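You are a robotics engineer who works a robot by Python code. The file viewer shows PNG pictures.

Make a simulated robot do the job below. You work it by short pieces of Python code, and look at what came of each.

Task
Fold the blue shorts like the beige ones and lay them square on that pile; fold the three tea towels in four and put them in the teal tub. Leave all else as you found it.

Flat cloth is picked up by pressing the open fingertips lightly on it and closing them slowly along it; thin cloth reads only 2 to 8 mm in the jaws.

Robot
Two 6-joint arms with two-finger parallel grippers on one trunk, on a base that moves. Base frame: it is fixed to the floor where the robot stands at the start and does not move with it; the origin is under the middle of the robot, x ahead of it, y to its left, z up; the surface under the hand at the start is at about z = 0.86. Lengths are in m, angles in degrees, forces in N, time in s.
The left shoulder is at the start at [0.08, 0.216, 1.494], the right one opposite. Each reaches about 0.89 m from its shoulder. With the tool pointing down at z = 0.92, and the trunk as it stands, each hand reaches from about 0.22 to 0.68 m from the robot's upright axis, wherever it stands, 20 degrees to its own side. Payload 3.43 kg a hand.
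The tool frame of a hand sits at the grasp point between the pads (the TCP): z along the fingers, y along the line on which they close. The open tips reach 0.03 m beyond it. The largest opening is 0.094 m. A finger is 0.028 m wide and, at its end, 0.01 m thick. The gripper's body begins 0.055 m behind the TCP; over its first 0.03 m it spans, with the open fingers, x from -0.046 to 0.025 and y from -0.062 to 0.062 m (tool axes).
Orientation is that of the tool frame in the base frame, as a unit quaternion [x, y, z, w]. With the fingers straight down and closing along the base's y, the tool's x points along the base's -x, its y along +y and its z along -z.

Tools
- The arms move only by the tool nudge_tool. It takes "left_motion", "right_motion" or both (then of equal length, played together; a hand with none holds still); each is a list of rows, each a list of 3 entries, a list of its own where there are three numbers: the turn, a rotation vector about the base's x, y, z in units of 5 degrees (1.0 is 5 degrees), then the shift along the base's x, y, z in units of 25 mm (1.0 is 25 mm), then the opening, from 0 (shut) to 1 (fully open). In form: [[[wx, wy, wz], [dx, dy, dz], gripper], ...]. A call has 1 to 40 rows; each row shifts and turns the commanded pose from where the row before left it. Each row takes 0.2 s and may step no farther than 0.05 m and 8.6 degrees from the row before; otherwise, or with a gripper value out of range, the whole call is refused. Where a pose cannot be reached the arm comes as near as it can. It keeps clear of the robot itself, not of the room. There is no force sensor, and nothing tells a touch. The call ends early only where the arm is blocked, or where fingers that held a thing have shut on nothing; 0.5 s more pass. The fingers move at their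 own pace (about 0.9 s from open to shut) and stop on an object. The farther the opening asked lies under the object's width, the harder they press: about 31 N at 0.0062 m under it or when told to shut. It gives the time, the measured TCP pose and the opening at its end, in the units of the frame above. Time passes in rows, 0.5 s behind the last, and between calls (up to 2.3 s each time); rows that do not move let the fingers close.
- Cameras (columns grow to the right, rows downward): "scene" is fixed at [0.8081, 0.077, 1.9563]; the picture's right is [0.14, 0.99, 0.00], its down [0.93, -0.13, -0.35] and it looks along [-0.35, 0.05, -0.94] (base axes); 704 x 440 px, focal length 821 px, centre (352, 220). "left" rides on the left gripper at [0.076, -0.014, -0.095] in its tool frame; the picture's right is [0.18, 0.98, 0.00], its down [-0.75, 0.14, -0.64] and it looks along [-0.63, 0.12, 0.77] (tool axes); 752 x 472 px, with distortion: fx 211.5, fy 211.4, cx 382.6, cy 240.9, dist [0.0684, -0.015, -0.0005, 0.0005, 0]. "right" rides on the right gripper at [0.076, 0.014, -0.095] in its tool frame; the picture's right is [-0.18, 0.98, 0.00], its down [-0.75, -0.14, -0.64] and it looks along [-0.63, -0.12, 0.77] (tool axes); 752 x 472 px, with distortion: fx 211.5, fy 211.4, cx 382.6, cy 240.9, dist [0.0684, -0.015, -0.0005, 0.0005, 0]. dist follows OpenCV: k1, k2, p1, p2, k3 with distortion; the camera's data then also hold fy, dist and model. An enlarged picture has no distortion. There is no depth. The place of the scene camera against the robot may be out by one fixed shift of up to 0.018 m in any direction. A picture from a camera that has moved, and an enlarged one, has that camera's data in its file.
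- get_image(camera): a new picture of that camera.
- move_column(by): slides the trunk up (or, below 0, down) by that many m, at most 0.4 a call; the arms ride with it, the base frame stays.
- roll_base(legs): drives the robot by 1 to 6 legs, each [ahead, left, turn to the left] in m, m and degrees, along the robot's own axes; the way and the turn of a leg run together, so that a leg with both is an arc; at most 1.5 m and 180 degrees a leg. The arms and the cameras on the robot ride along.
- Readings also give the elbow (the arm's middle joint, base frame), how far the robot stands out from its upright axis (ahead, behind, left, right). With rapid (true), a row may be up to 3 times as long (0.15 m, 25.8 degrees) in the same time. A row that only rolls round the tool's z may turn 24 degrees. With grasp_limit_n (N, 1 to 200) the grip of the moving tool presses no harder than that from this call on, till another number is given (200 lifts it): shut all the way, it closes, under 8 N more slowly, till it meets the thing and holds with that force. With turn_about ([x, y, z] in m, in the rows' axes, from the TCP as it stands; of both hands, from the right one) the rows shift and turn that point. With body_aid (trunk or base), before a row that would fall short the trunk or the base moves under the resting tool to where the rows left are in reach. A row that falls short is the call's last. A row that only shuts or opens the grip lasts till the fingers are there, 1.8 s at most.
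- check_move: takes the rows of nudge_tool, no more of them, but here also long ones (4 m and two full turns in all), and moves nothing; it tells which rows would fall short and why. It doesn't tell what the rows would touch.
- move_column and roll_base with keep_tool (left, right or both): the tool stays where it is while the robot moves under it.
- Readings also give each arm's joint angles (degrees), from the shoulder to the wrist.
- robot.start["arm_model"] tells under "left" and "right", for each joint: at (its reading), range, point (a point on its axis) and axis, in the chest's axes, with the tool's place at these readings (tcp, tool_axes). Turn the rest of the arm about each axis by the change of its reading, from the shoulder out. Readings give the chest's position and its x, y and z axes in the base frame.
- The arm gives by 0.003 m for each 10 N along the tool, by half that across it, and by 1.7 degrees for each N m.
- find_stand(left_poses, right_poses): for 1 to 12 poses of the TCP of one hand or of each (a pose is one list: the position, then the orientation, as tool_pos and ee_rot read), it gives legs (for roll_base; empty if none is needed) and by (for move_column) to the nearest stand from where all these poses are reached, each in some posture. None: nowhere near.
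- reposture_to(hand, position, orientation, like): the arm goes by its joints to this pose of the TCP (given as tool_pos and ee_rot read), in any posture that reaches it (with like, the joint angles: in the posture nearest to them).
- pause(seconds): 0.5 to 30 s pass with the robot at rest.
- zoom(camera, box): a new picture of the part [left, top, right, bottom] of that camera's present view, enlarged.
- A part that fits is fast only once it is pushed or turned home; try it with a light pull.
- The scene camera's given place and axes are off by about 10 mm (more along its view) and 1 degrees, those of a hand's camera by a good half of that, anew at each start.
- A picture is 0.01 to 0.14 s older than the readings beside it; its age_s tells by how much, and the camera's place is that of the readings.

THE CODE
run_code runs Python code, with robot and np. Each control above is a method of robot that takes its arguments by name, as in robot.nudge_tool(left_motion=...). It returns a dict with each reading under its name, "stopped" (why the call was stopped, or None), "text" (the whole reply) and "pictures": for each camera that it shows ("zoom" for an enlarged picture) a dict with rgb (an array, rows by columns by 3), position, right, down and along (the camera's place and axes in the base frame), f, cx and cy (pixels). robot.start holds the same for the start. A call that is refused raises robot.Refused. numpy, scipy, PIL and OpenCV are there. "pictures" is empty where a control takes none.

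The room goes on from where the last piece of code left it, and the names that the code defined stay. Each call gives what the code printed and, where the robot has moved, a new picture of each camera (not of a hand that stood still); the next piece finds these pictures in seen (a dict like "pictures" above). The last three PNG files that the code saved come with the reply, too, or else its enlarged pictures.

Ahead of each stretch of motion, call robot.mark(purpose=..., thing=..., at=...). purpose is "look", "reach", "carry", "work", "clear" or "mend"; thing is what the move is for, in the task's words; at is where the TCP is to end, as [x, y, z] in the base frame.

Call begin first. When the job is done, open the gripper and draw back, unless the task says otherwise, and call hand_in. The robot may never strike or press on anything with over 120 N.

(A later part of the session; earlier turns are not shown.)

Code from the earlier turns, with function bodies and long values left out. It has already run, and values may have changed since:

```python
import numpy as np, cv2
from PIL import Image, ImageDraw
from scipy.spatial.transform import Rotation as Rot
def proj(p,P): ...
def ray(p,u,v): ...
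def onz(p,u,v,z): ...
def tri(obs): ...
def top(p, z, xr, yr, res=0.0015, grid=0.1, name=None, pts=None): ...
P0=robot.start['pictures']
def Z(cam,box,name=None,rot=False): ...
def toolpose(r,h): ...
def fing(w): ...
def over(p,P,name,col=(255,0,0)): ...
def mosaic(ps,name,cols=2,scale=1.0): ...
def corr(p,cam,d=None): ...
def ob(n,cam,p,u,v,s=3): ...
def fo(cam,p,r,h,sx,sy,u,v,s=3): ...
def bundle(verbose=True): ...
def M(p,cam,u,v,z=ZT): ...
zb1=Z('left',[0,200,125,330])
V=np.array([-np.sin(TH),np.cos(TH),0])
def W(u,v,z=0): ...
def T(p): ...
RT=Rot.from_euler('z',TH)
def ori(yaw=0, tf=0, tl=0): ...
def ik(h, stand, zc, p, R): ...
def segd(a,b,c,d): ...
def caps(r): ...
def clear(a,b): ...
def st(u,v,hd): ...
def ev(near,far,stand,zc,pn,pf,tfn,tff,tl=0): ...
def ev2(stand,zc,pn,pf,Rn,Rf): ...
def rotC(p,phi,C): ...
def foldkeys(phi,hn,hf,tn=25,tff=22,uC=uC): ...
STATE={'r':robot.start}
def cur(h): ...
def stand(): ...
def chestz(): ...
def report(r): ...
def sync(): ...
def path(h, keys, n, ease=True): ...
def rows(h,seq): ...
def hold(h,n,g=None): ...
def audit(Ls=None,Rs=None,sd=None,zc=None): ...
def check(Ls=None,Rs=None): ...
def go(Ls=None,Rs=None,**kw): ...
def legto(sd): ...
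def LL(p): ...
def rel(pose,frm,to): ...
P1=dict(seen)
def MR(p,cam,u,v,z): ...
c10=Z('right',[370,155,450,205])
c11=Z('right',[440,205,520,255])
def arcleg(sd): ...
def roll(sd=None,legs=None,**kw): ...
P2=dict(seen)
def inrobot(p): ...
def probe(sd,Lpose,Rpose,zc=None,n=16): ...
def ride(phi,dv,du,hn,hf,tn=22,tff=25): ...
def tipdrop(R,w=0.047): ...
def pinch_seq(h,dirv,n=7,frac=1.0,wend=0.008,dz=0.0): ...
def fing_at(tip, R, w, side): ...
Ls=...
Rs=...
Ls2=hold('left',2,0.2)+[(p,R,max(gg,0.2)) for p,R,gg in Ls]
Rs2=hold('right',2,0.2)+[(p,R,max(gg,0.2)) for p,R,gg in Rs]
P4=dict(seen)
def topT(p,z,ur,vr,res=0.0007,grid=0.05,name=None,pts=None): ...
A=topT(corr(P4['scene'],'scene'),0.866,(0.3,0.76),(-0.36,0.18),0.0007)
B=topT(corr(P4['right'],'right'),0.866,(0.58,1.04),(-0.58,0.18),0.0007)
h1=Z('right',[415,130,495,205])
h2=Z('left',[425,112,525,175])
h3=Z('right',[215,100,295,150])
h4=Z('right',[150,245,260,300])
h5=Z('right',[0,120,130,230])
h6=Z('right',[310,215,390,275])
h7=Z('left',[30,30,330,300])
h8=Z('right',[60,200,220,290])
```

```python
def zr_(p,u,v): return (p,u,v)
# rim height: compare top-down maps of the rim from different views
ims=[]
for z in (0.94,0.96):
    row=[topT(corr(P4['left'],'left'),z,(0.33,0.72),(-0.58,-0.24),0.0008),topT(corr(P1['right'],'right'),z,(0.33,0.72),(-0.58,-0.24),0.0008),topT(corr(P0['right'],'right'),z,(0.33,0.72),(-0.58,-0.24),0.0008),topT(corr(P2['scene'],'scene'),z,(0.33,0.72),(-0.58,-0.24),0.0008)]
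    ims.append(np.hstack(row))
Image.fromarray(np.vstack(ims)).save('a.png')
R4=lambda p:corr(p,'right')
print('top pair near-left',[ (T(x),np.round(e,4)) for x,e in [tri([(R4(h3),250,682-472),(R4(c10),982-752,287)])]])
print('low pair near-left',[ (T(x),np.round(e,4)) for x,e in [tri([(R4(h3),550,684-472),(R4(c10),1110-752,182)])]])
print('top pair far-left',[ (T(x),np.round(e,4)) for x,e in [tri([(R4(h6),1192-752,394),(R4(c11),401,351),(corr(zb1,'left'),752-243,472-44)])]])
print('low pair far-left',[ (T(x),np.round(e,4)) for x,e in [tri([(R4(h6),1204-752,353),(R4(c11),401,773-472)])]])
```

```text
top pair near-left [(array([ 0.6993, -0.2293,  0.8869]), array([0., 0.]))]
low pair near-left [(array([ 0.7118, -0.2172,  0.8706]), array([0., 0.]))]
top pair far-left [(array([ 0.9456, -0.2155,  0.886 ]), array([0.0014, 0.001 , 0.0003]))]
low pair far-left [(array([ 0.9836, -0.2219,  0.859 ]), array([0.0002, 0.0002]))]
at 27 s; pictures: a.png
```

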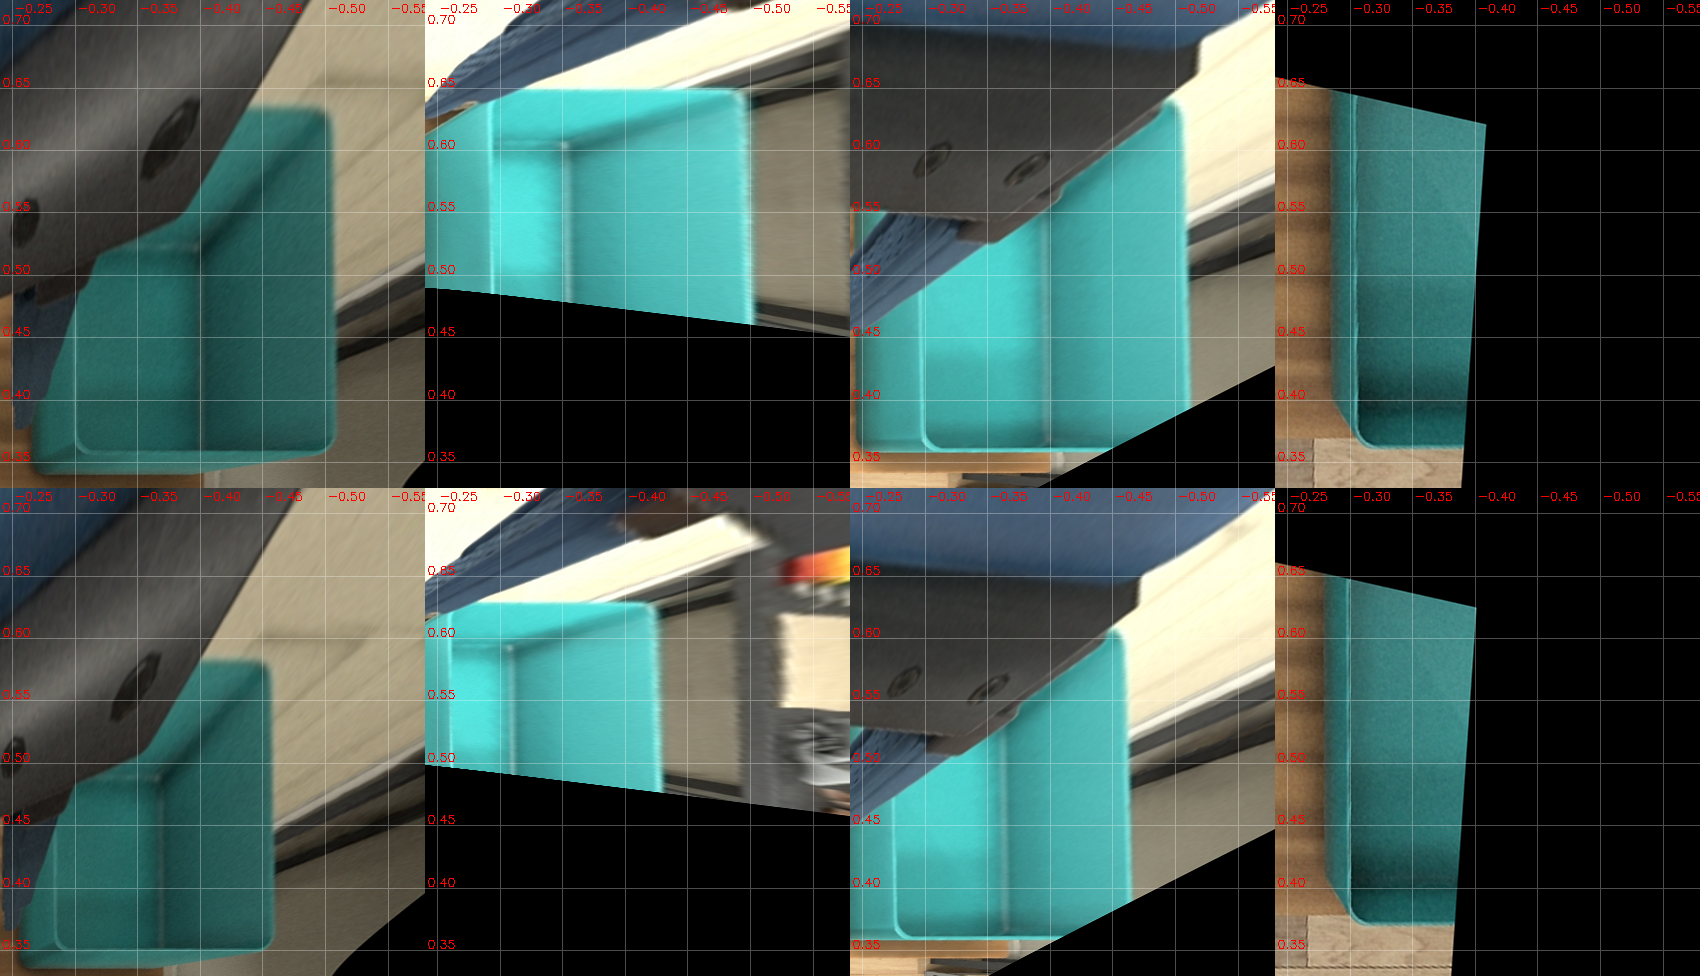

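```python
Rk=ori(0,18,0); dz=tipdrop(Rk,0.0)
def corner_at(u,v,z,R): return W(u,v,z)-R.apply([0.014,0,0.03])
k=[(0.3,corner_at(0.775,-0.06,0.915,Rk),Rk,0.15),(0.5,corner_at(0.787,-0.032,0.873,Rk),Rk,0.15),(0.58,corner_at(0.787,-0.045,0.8685,Rk),Rk,0.15),(0.82,corner_at(0.787,-0.108,0.8675,Rk),Rk,0.15),(1,corner_at(0.75,-0.135,0.935,ori(0,20,0)),ori(0,20,0),0.3)]
Rs=path('right',k,20,False)
audit(None,Rs); check(None,Rs)
print([T(s[0]+s[1].apply([0.014,0,0.03])).round(3).tolist() for s in Rs])
print('near edge top pair',[T(onz(R4(h5),u,v,0.887))[:2].tolist() for u,v in[(0,212),(400,120),(751,45)]], [T(onz(R4(h3),u,v,0.887))[:2].tolist() for u,v in[(0,692-472),(150,675-472)]])
```

```text
margin L,R [19.8  1.1] at [0 9] clear 0.028 at 4 elbow z 1.131
   right max step 31.2 mm 0.8 deg
every row is in reach
[[0.745, -0.129, 0.934], [0.752, -0.112, 0.932], [0.759, -0.096, 0.929], [0.765, -0.082, 0.925], [0.77, -0.07, 0.92], [0.775, -0.06, 0.915], [0.779, -0.05, 0.906], [0.782, -0.041, 0.893], [0.785, -0.035, 0.881], [0.787, -0.032, 0.873], [0.787, -0.039, 0.87], [0.787, -0.049, 0.868], [0.787, -0.062, 0.868], [0.788, -0.076, 0.868], [0.788, -0.091, 0.868], [0.787, -0.104, 0.868], [0.785, -0.114, 0.87], [0.777, -0.122, 0.885], [0.764, -0.129, 0.908], [0.75, -0.135, 0.935]]
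near edge top pair [[0.697, -0.4436], [0.6958, -0.3562], [0.6956, -0.2893]] [[0.6965, -0.247], [0.6974, -0.2358]]
at 27 s; pictures: scene
```

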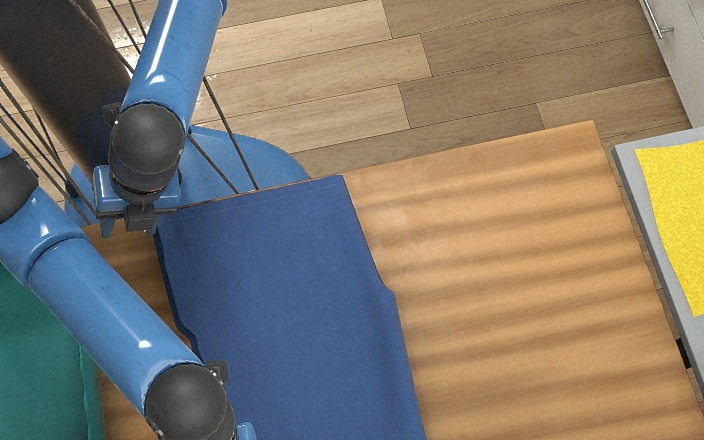

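```python
robot.mark(purpose='mend',thing='blue shorts',at=LL(Rs[15][0]))
r=go(None,Rs)
i1=Z('right',[380,90,600,220],'a.png',True)
```

```text
t 31.7 stopped: None | stand [ 0.1098 -0.2503] 34.8 zc 1.4937
   left [ 0.3854 -0.2148  0.9706] w 0.0452 err mm [ 0.3  1.1 -0.3] 0.2 q [-54.1, -0.7, 0.0, 103.1, 19.1, -95.2, 22.1]
   right [ 0.753  -0.1342  0.968 ] w 0.0286 err mm [0.  0.8 0. ] 0.1 q [1.9, 16.0, 0.0, 81.5, -11.1, -80.8, 33.3]
at 32 s; pictures: scene, right, a.png
```

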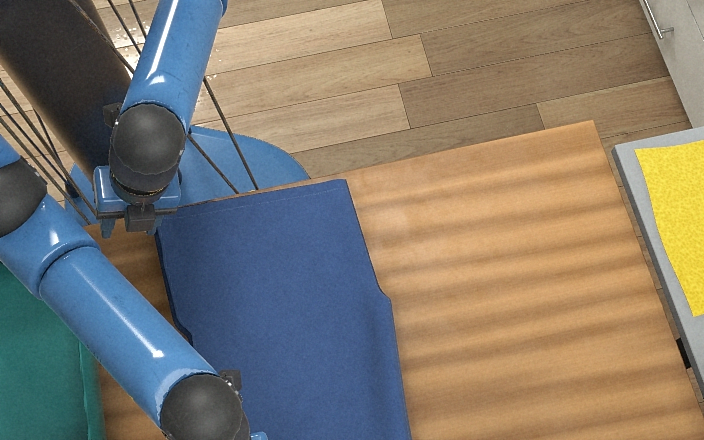

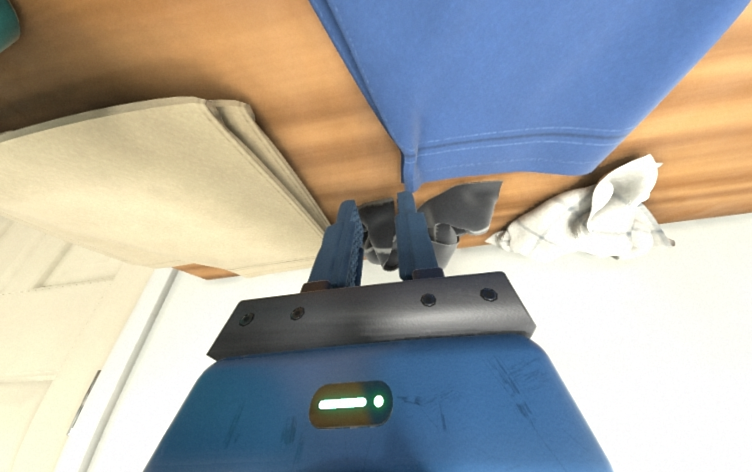

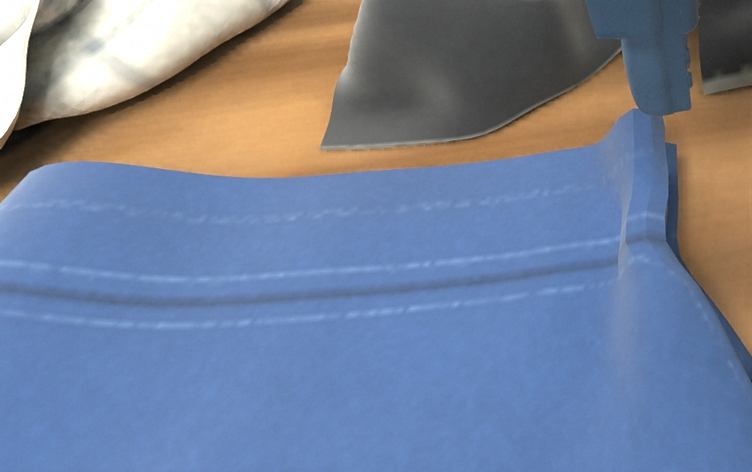

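```python
SD2=st(0.12,-0.155,-10)
for h in('left','right'):
    for f in (0.25,0.5,0.75,1):
        s0=stand(); sd=tuple(np.array(s0)+f*(np.array(SD2)-s0)); x=ik(h,sd,chestz(),*cur(h)); print(h,f,np.round(x['q']),round(x['m']))
robot.mark(purpose='reach',thing='blue shorts',at=LL(W(0.58,0.06,0.9)))
r=roll(SD2,keep_tool='both')
```

```text
left 0.25 [-51.  -5.   0. 108.  18. -93.  30.] 22
left 0.5 [-48. -10.   0. 112.  16. -90.  37.] 25
left 0.75 [-45. -14.   0. 116.  14. -88.  45.] 27
left 1 [-41. -18.   0. 119.  12. -85.  52.] 28
right 0.25 [ -9.  21.   0.  74. -11. -78.  33.] 37
right 0.5 [-18.  27.   0.  65. -10. -75.  32.] 40
right 0.75 [-27.  33.   0.  54. -10. -70.  30.] 29
right 1 [-35.  42.   0.  38. -10. -63.  28.] 13
legs [[0.031, 0.093, -44.8]]
t 38.6 stopped: None | stand [ 0.1222 -0.1573] -10.1 zc 1.4937
   left [ 0.3844 -0.217   0.9704] w 0.0452 err mm [0. 0. 0.] 0.0 q [-41.7, -18.7, 0.0, 119.7, 12.6, -84.9, 51.8]
   right [ 0.7523 -0.1367  0.968 ] w 0.0286 err mm [0. 0. 0.] 0.0 q [-35.6, 41.6, 0.0, 39.3, -10.1, -63.2, 29.3]
at 39 s; pictures: scene
```

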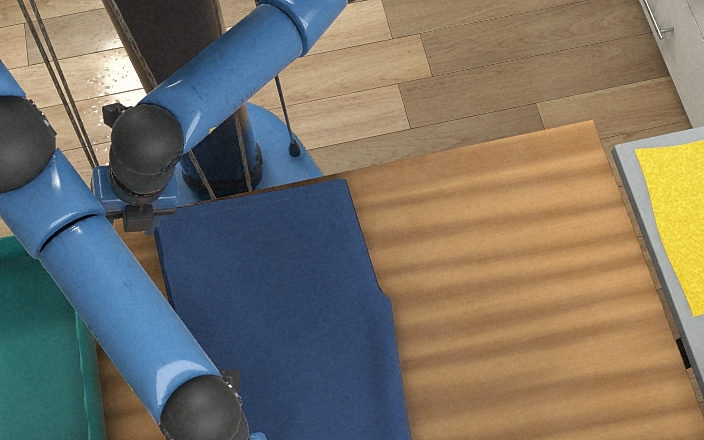

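```python
def pic(c): return robot.get_image(camera=c)['pictures'][c]
P5={c:pic(c) for c in('scene','left','right')}
A=topT(corr(P5['scene'],'scene'),0.867,(0.3,0.86),(-0.3,0.16),0.0007)
B=topT(corr(P5['right'],'right'),0.868,(0.3,0.86),(-0.3,0.16),0.0007)
Cc=topT(corr(P5['left'],'left'),0.868,(0.3,0.86),(-0.3,0.16),0.0007)
Image.fromarray(np.hstack([A,B,Cc])).save('a.png')
```

```text
at 39 s; pictures: a.png
```

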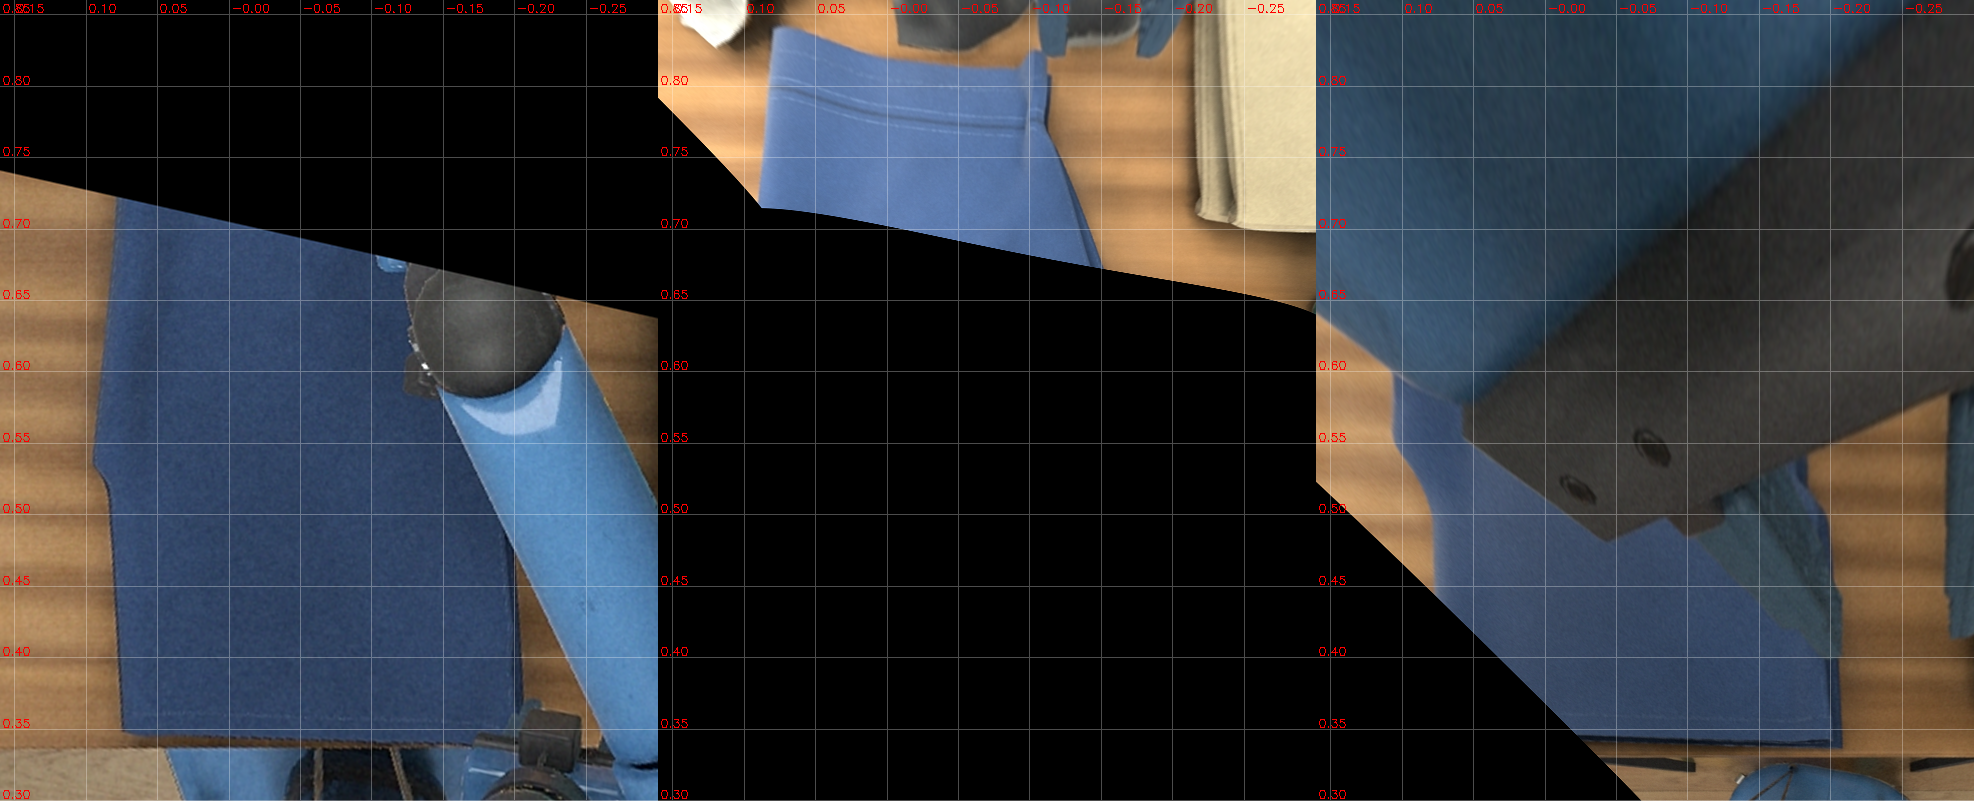

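```python
RL2,RR2=ori(-93,0,0),ori(87,0,0)
pl=W(0.583,0.062,0.945); pr=W(0.571,-0.155,0.945)
g2=0.07/0.094
Ls=path('left',[(0.5,W(0.44,-0.03,0.975),ori(-40,0,-5),0.6),(1,pl,RL2,g2)],17)
Rs=path('right',[(0.5,W(0.67,-0.175,0.975),ori(40,10,0),0.55),(1,pr,RR2,g2)],17)
audit(Ls,Rs); check(Ls,Rs)
```

```text
margin L,R [11.6 17.8] at [11  0] clear 0.044 at 0 elbow z 1.13
   left max step 26.2 mm 7.1 deg
   right max step 14.1 mm 6.6 deg
every row is in reach
at 39 s; pictures: scene
```

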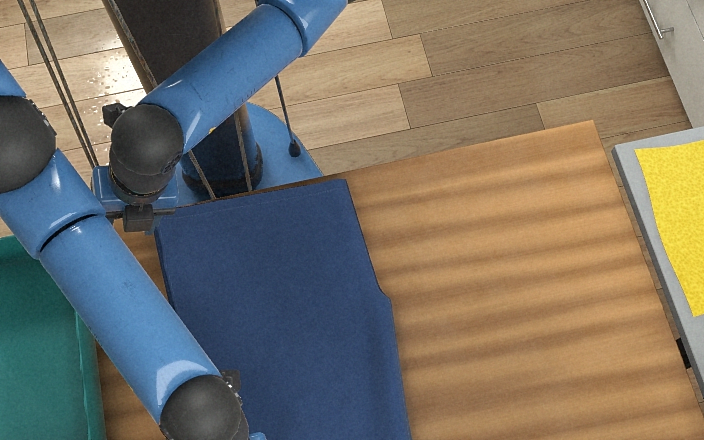

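```python
robot.mark(purpose='reach',thing='blue shorts',at=LL(pl))
r=go(Ls,Rs)
P6={c:pic(c) for c in('scene','left','right')}
A=topT(corr(P6['scene'],'scene'),0.867,(0.3,0.86),(-0.3,0.16),0.0007)
B=topT(corr(P6['right'],'right'),0.867,(0.3,0.86),(-0.3,0.16),0.0007)
Cc=topT(corr(P6['left'],'left'),0.870,(0.3,0.86),(-0.3,0.16),0.0007)
Image.fromarray(np.hstack([A,B,Cc])).save('a.png')
```

```text
t 42.5 stopped: None | stand [ 0.1222 -0.1573] -10.0 zc 1.4937
   left [0.5829 0.062  0.945 ] w 0.0692 err mm [-0.1  0.   0. ] 0.4 q [13.4, -1.5, 0.0, 101.7, -0.2, -100.2, -96.7]
   right [ 0.5712 -0.1547  0.9452] w 0.0697 err mm [0.2 0.3 0.2] 0.3 q [-39.2, 18.1, 0.0, 76.6, 0.2, -94.5, -57.6]
at 43 s; pictures: scene, right, left, a.png
```

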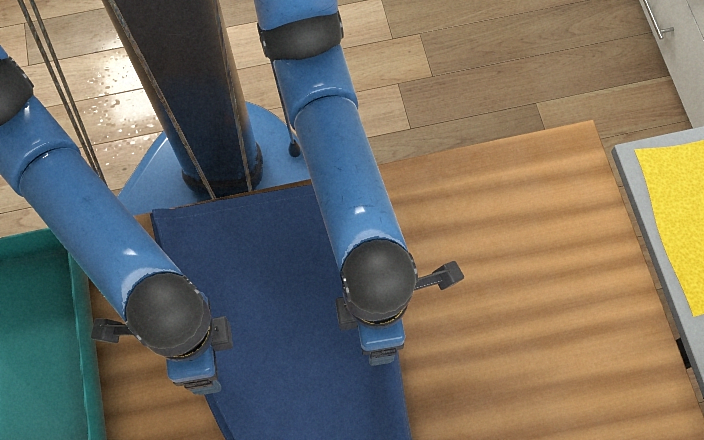

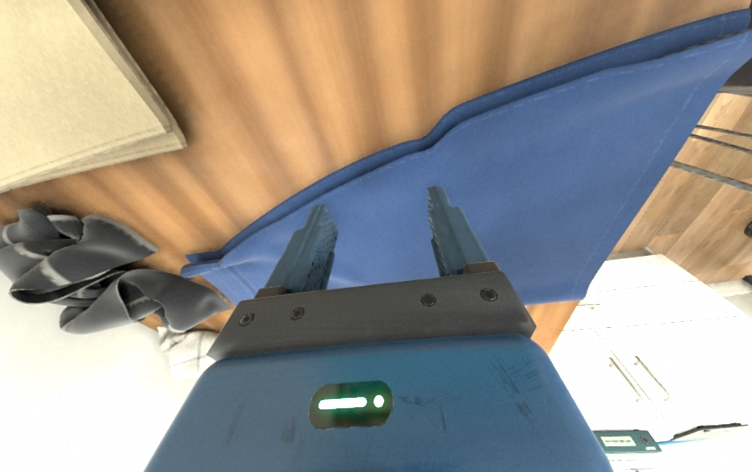

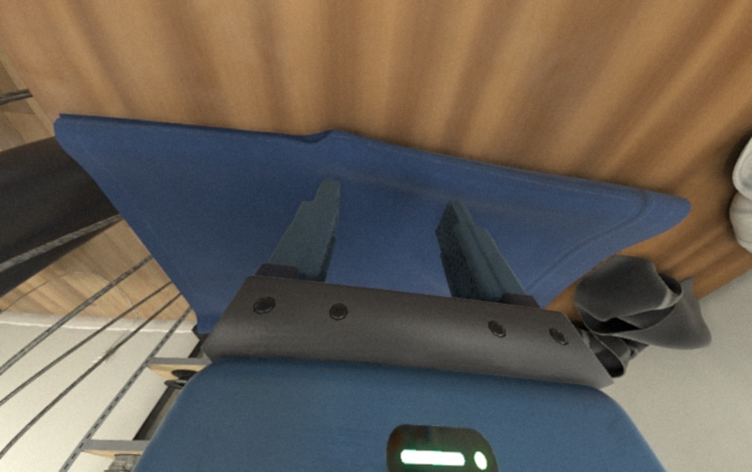

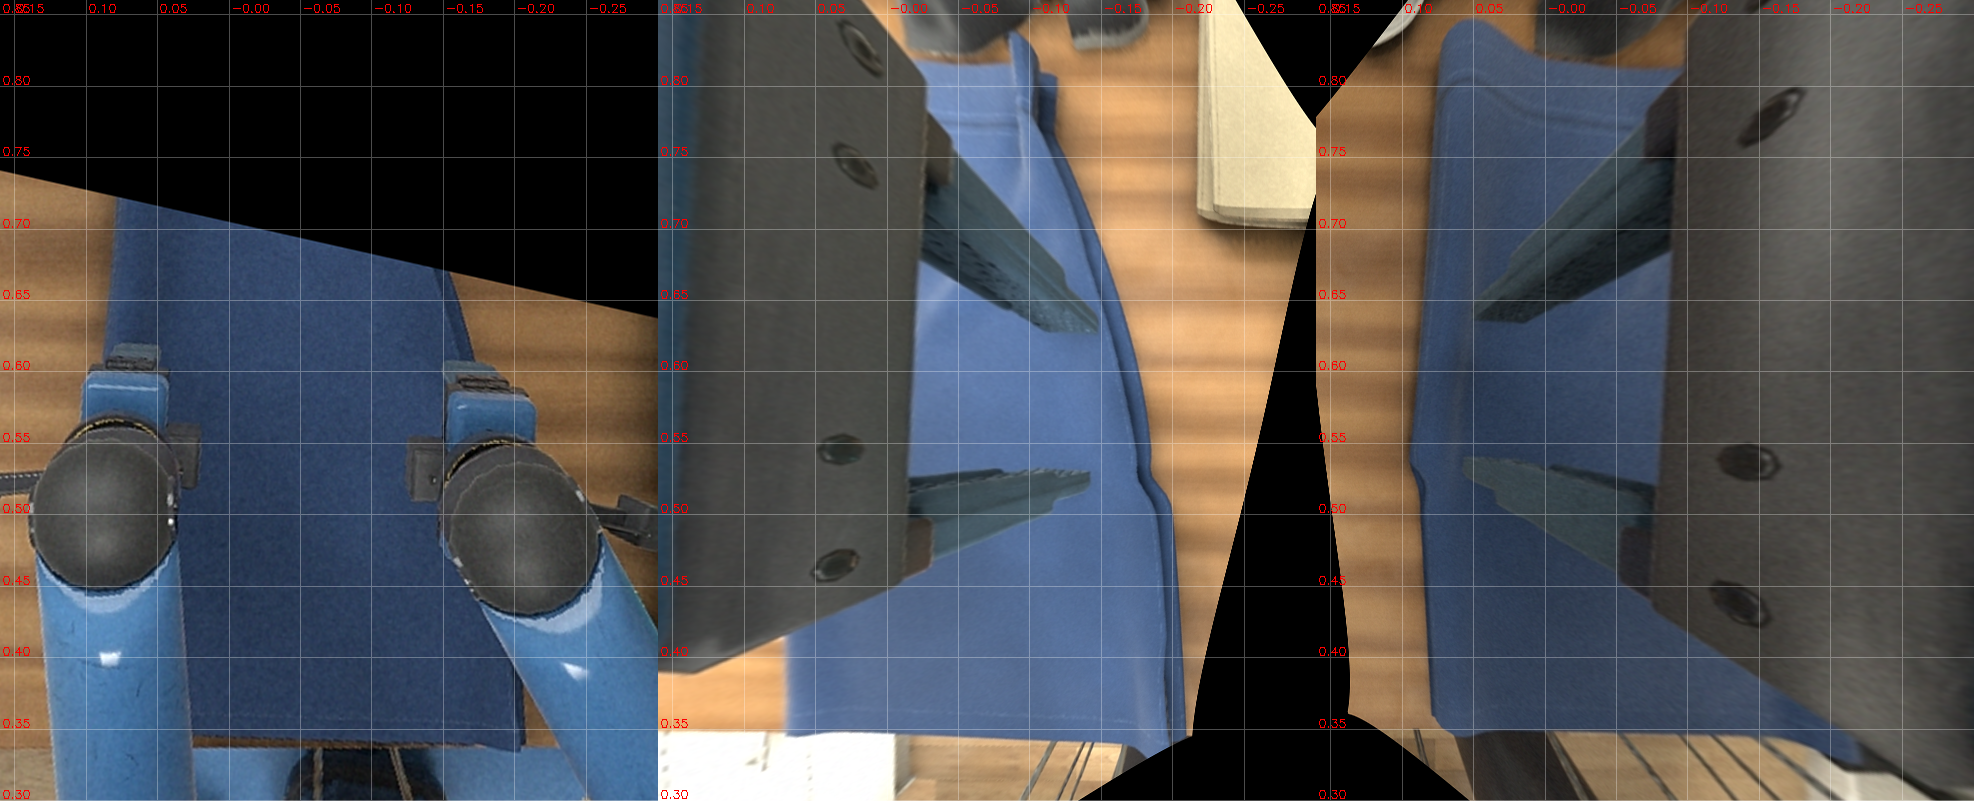

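```python
gl=W(0.583,0.062,0.892); gr=W(0.572,-0.149,0.892)
Ls=path('left',[(0.6,gl+[0,0,0.015],RL2,g2),(1,gl,RL2,g2)],7); Rs=path('right',[(0.6,gr+[0,0,0.015],RR2,g2),(1,gr,RR2,g2)],7)
def close_seq(last,n=9,wl=0.018):
    p,R,g=last; ws=list(np.linspace(g*0.094,wl,n+1)[1:])+[0]*4
    return [(p,R,g)]+[(p,R,w/0.094) for w in ws]
Ls+=close_seq(Ls[-1]); Rs+=close_seq(Rs[-1])
robot.mark(purpose='reach',thing='blue shorts',at=LL(gl))
r=go(Ls,Rs)
e3=Z('left',[280,100,500,240]); e4=Z('right',[270,110,490,250]); mosaic([e3,e4],'a.png')
```

```text
t 48.9 stopped: None | stand [ 0.1222 -0.1573] -10.0 zc 1.4938
   left [0.5836 0.0615 0.8969] w 0.0109 err mm [ 0.6 -0.4  4.9] 0.3 q [13.4, -1.2, 0.0, 92.6, 0.0, -91.2, -96.5]
   right [ 0.5725 -0.1481  0.8951] w 0.0122 err mm [0.4 1.  3.1] 0.3 q [-39.8, 20.4, 0.0, 64.1, 0.2, -84.3, -57.1]
at 49 s; pictures: scene, right, left, a.png
```

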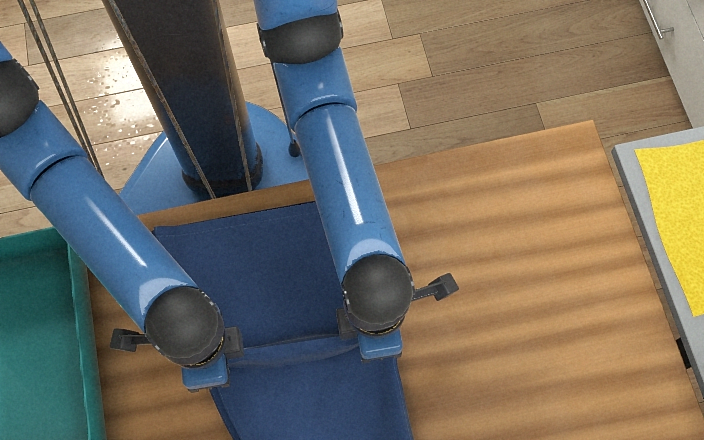

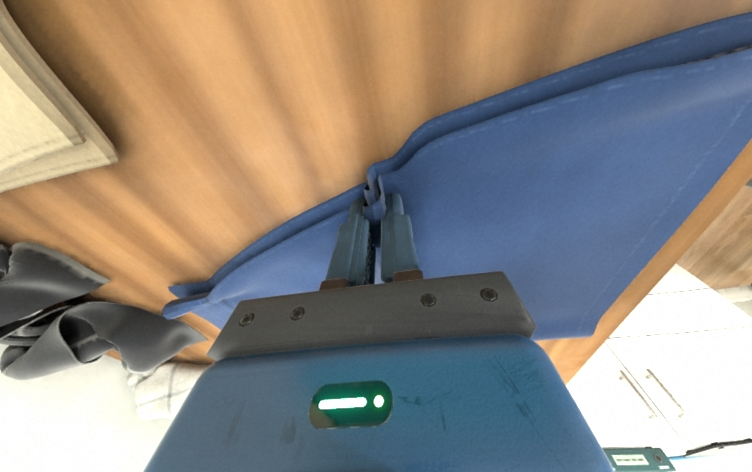

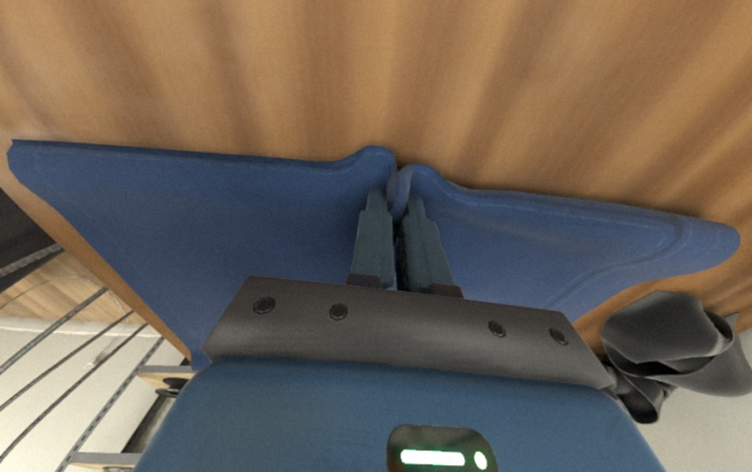

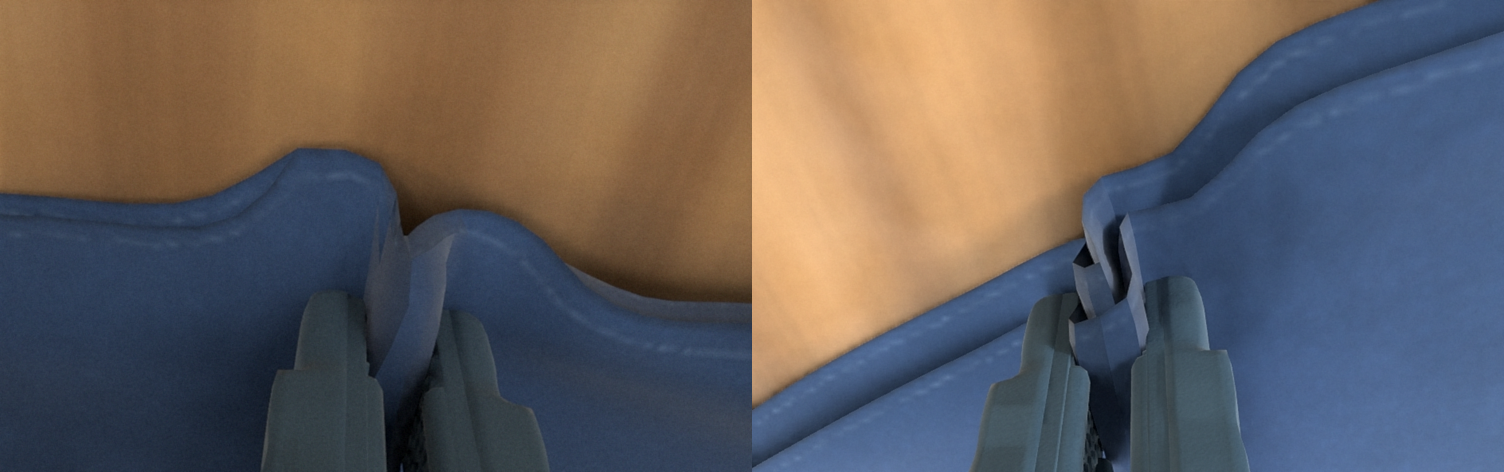

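```python
SEP=0.2115
def pair(u,v,z,ang,tf,g=0,sep=None):
    # u,v,z: middle between the two fingertip points; returns TCP poses
    sep=sep or SEP; Rz=Rot.from_euler('z',ang,degrees=True); out=[]
    for s,yaw in((1,-90),(-1,90)):
        R=Rz*ori(yaw,tf,0); tip=W(u,v,z)+Rz.apply(V)*s*sep/2
        out.append((tip-R.apply([0,0,0.03]),R,g))
    return out
def both(keys,n,ease=True):
    ks=[(k[0],pair(*k[1:])) for k in keys]
    return path('left',[(f,*p[0]) for f,p in ks],n,ease),path('right',[(f,*p[1]) for f,p in ks],n,ease)
Ls,Rs=both([(0.18,0.578,-0.044,0.95,-3,0),(0.45,0.60,-0.055,1.10,-3,25),(0.62,0.70,-0.15,1.175,-1,40),(1,0.945,-0.360,1.135,2,52)],32)
audit(Ls,Rs); check(Ls,Rs)
print([T(s[0]+s[1].apply([0,0,0.03])).round(3).tolist() for s in Rs])
```

```text
margin L,R [4.2 8. ] at [ 9 11] clear 0.108 at 31 elbow z 1.13
   left max step 41.4 mm 4.7 deg
   right max step 42.9 mm 4.7 deg
every row is in reach
[[0.572, -0.149, 0.87], [0.572, -0.149, 0.879], [0.572, -0.149, 0.89], [0.572, -0.149, 0.902], [0.572, -0.149, 0.915], [0.572, -0.149, 0.93], [0.572, -0.15, 0.945], [0.573, -0.15, 0.962], [0.574, -0.15, 0.981], [0.576, -0.151, 1.001], [0.579, -0.152, 1.022], [0.583, -0.154, 1.043], [0.587, -0.156, 1.065], [0.591, -0.158, 1.086], [0.596, -0.162, 1.106], [0.612, -0.177, 1.128], [0.638, -0.201, 1.15], [0.668, -0.228, 1.167], [0.696, -0.254, 1.175], [0.72, -0.275, 1.176], [0.743, -0.295, 1.176], [0.766, -0.316, 1.176], [0.789, -0.335, 1.175], [0.811, -0.354, 1.173], [0.832, -0.372, 1.171], [0.853, -0.389, 1.167], [0.872, -0.405, 1.163], [0.891, -0.42, 1.158], [0.908, -0.433, 1.153], [0.923, -0.445, 1.147], [0.937, -0.456, 1.141], [0.949, -0.466, 1.135]]
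at 49 s; pictures: scene
```

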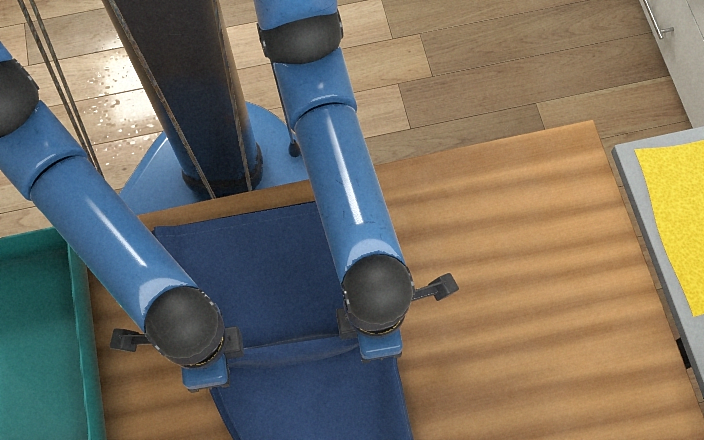

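```python
Ls,Rs=both([(0.18,0.578,-0.044,0.95,-3,0),(0.45,0.60,-0.055,1.10,-3,25),(0.62,0.70,-0.15,1.18,-1,40),(1,0.925,-0.358,1.145,2,50)],36)
audit(Ls,Rs)
robot.mark(purpose='carry',thing='blue shorts',at=LL(Rs[-1][0]))
r=go(Ls,Rs)
```

```text
margin L,R [4.3 8.1] at [11 12] clear 0.108 at 35 elbow z 1.13
   left max step 37.6 mm 4.1 deg
   right max step 38.9 mm 4.1 deg
t 57.1 stopped: None | stand [ 0.1222 -0.1573] -10.0 zc 1.4937
   left [ 0.8988 -0.2534  1.1637] w 0.0094 err mm [ 0.4 -0.3 -0.6] 0.2 q [-20.7, 41.9, 0.0, 63.4, -27.4, -63.1, -54.4]
   right [ 0.9065 -0.4646  1.1629] w 0.0114 err mm [ 0.8 -0.  -1.4] 0.4 q [-1.8, 43.2, 0.0, 60.9, 9.1, -54.9, -101.8]
at 57 s; pictures: scene, right, left
```

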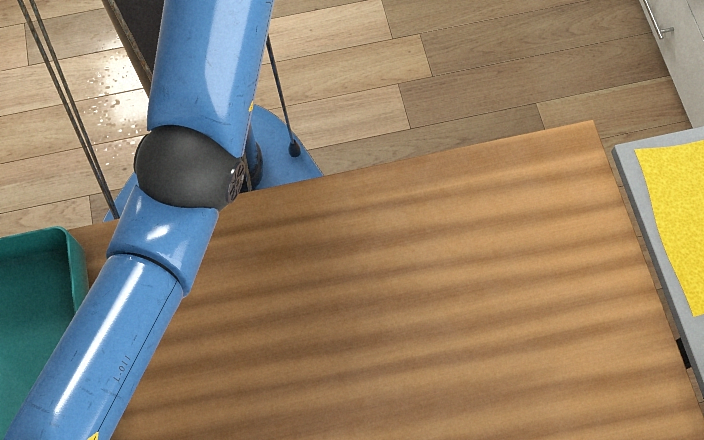

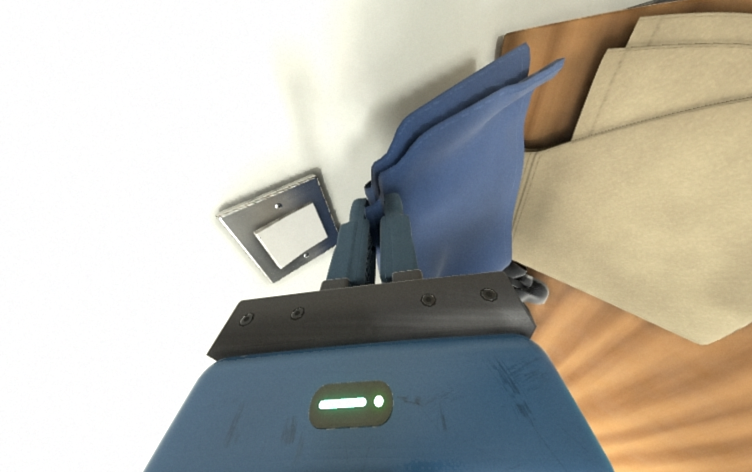

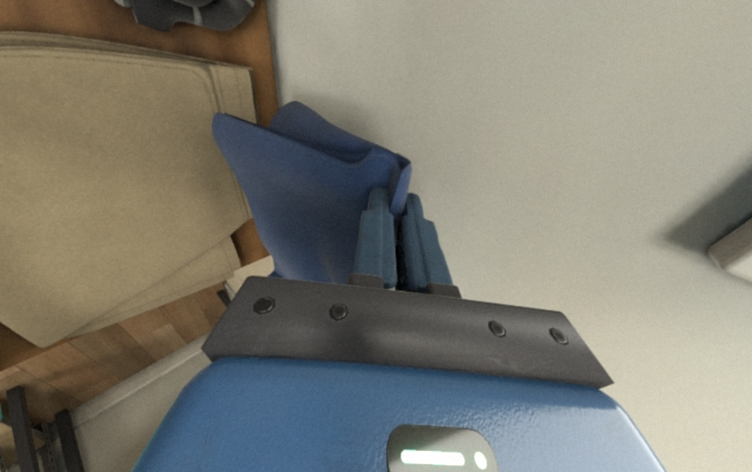

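```python
P7=dict(seen); S7=STATE['r']
A=topT(corr(P7['left'],'left'),0.887,(0.62,1.04),(-0.62,-0.14),0.0006)
B=topT(corr(P7['right'],'right'),0.887,(0.62,1.04),(-0.62,-0.14),0.0006)
Image.fromarray(np.hstack([A,B])).save('a.png')
j1=Z('left',[170,70,430,300]); j2=Z('right',[350,20,620,300]); mosaic([j1,j2],'b.png')
print(T(corr(P7['left'],'left')['position']),T(corr(P7['right'],'right')['position']))
```

```text
[ 0.812  -0.1819  1.2088] [ 0.8188 -0.5483  1.2157]
at 61 s; pictures: a.png, b.png
```

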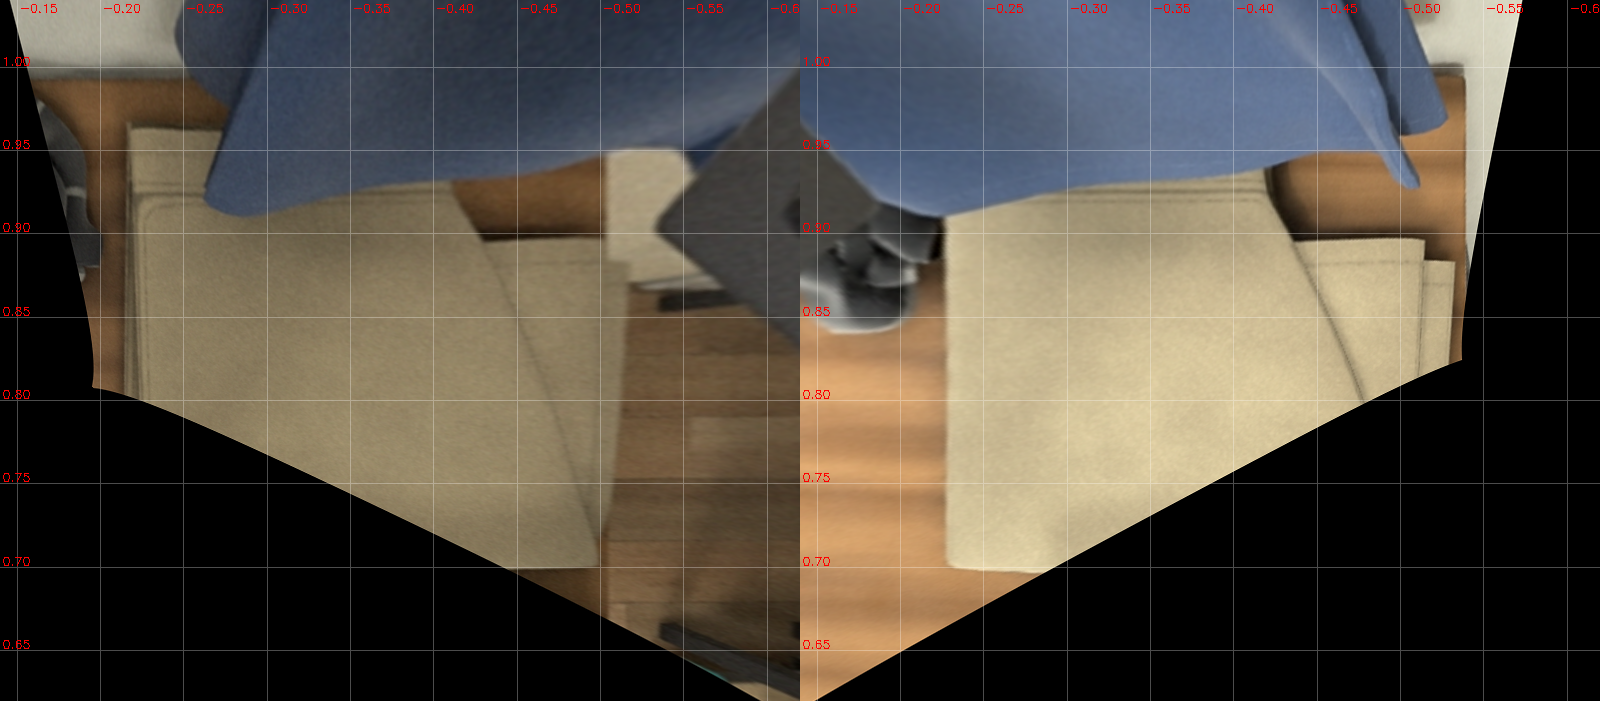

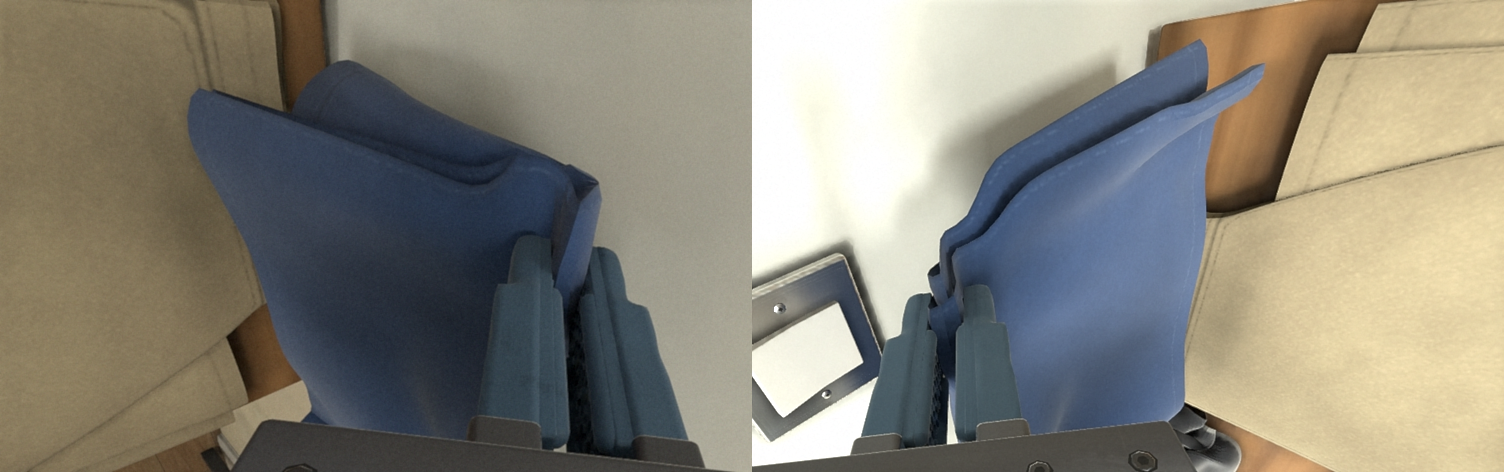

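```python
Ls,Rs=both([(0.3,0.922,-0.358,1.10,2,50),(0.6,0.885,-0.359,1.074,2,48),(1,0.838,-0.360,1.025,2,45)],12)
audit(Ls,Rs)
robot.mark(purpose='carry',thing='blue shorts',at=LL(Rs[-1][0]))
r=go(Ls,Rs)
```

```text
margin L,R [32.7 30.3] at [3 3] clear 0.107 at 11 elbow z 1.189
   left max step 17.1 mm 0.9 deg
   right max step 17.1 mm 0.9 deg
t 64.6 stopped: None | stand [ 0.1222 -0.1573] -10.0 zc 1.4937
   left [ 0.8135 -0.255   1.0468] w 0.0094 err mm [0.4 0.1 0.6] 0.4 q [-25.0, 28.5, 0.0, 68.0, -29.2, -61.0, -47.2]
   right [ 0.8205 -0.4664  1.0455] w 0.0114 err mm [ 0.   0.  -0.7] 0.3 q [-0.2, 27.4, 0.0, 69.5, 10.5, -52.8, -104.9]
at 65 s; pictures: scene, right, left
```

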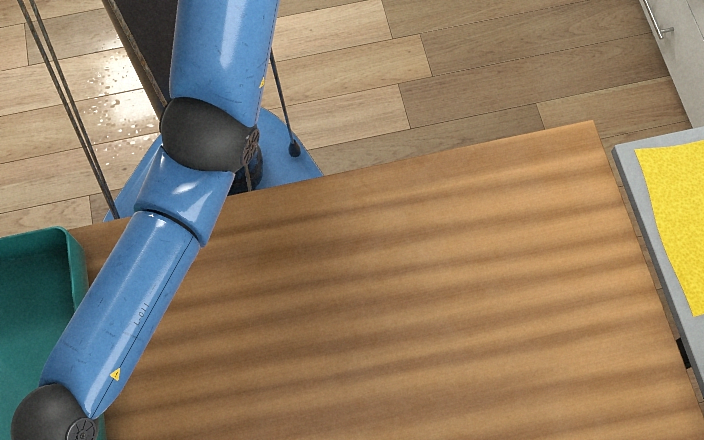

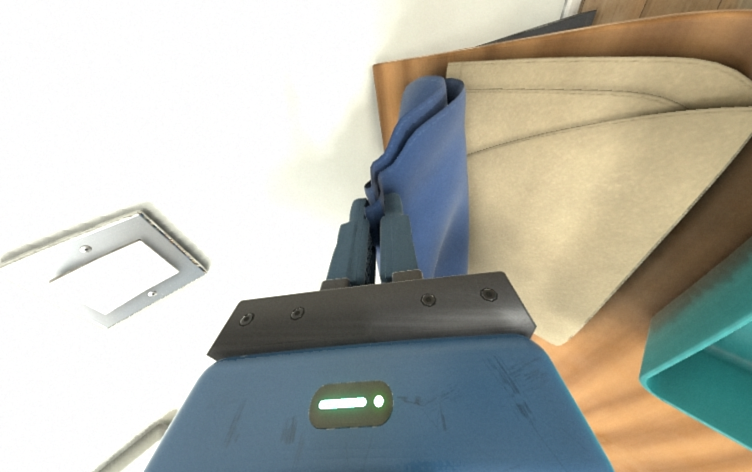

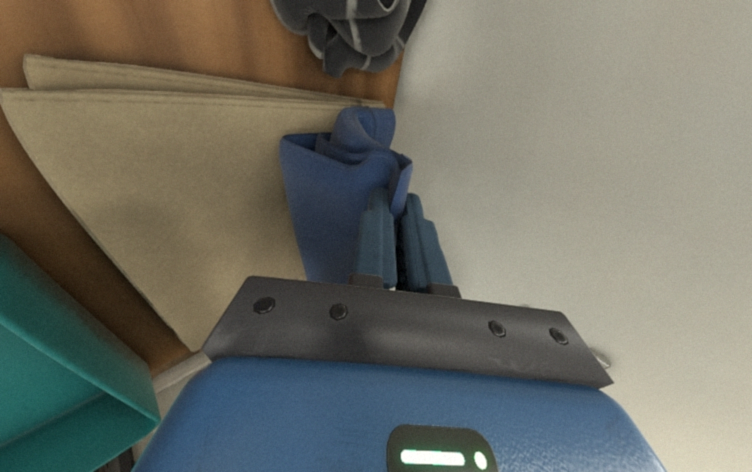

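```python
P8=dict(seen)
j1=Z('left',[260,85,440,200],'a.png'); j2=Z('right',[345,55,525,185],'b.png')
A=topT(corr(P8['left'],'left'),0.895,(0.66,1.04),(-0.58,-0.16),0.0006)
B=topT(corr(P8['right'],'right'),0.895,(0.66,1.04),(-0.58,-0.16),0.0006)
Image.fromarray(np.hstack([A,B])).save('c.png')
print(T(corr(P8['left'],'left')['position']),T(corr(P8['right'],'right')['position']))
```

```text
[ 0.7311 -0.1841  1.0985] [ 0.7384 -0.5513  1.1047]
at 65 s; pictures: a.png, b.png, c.png
```

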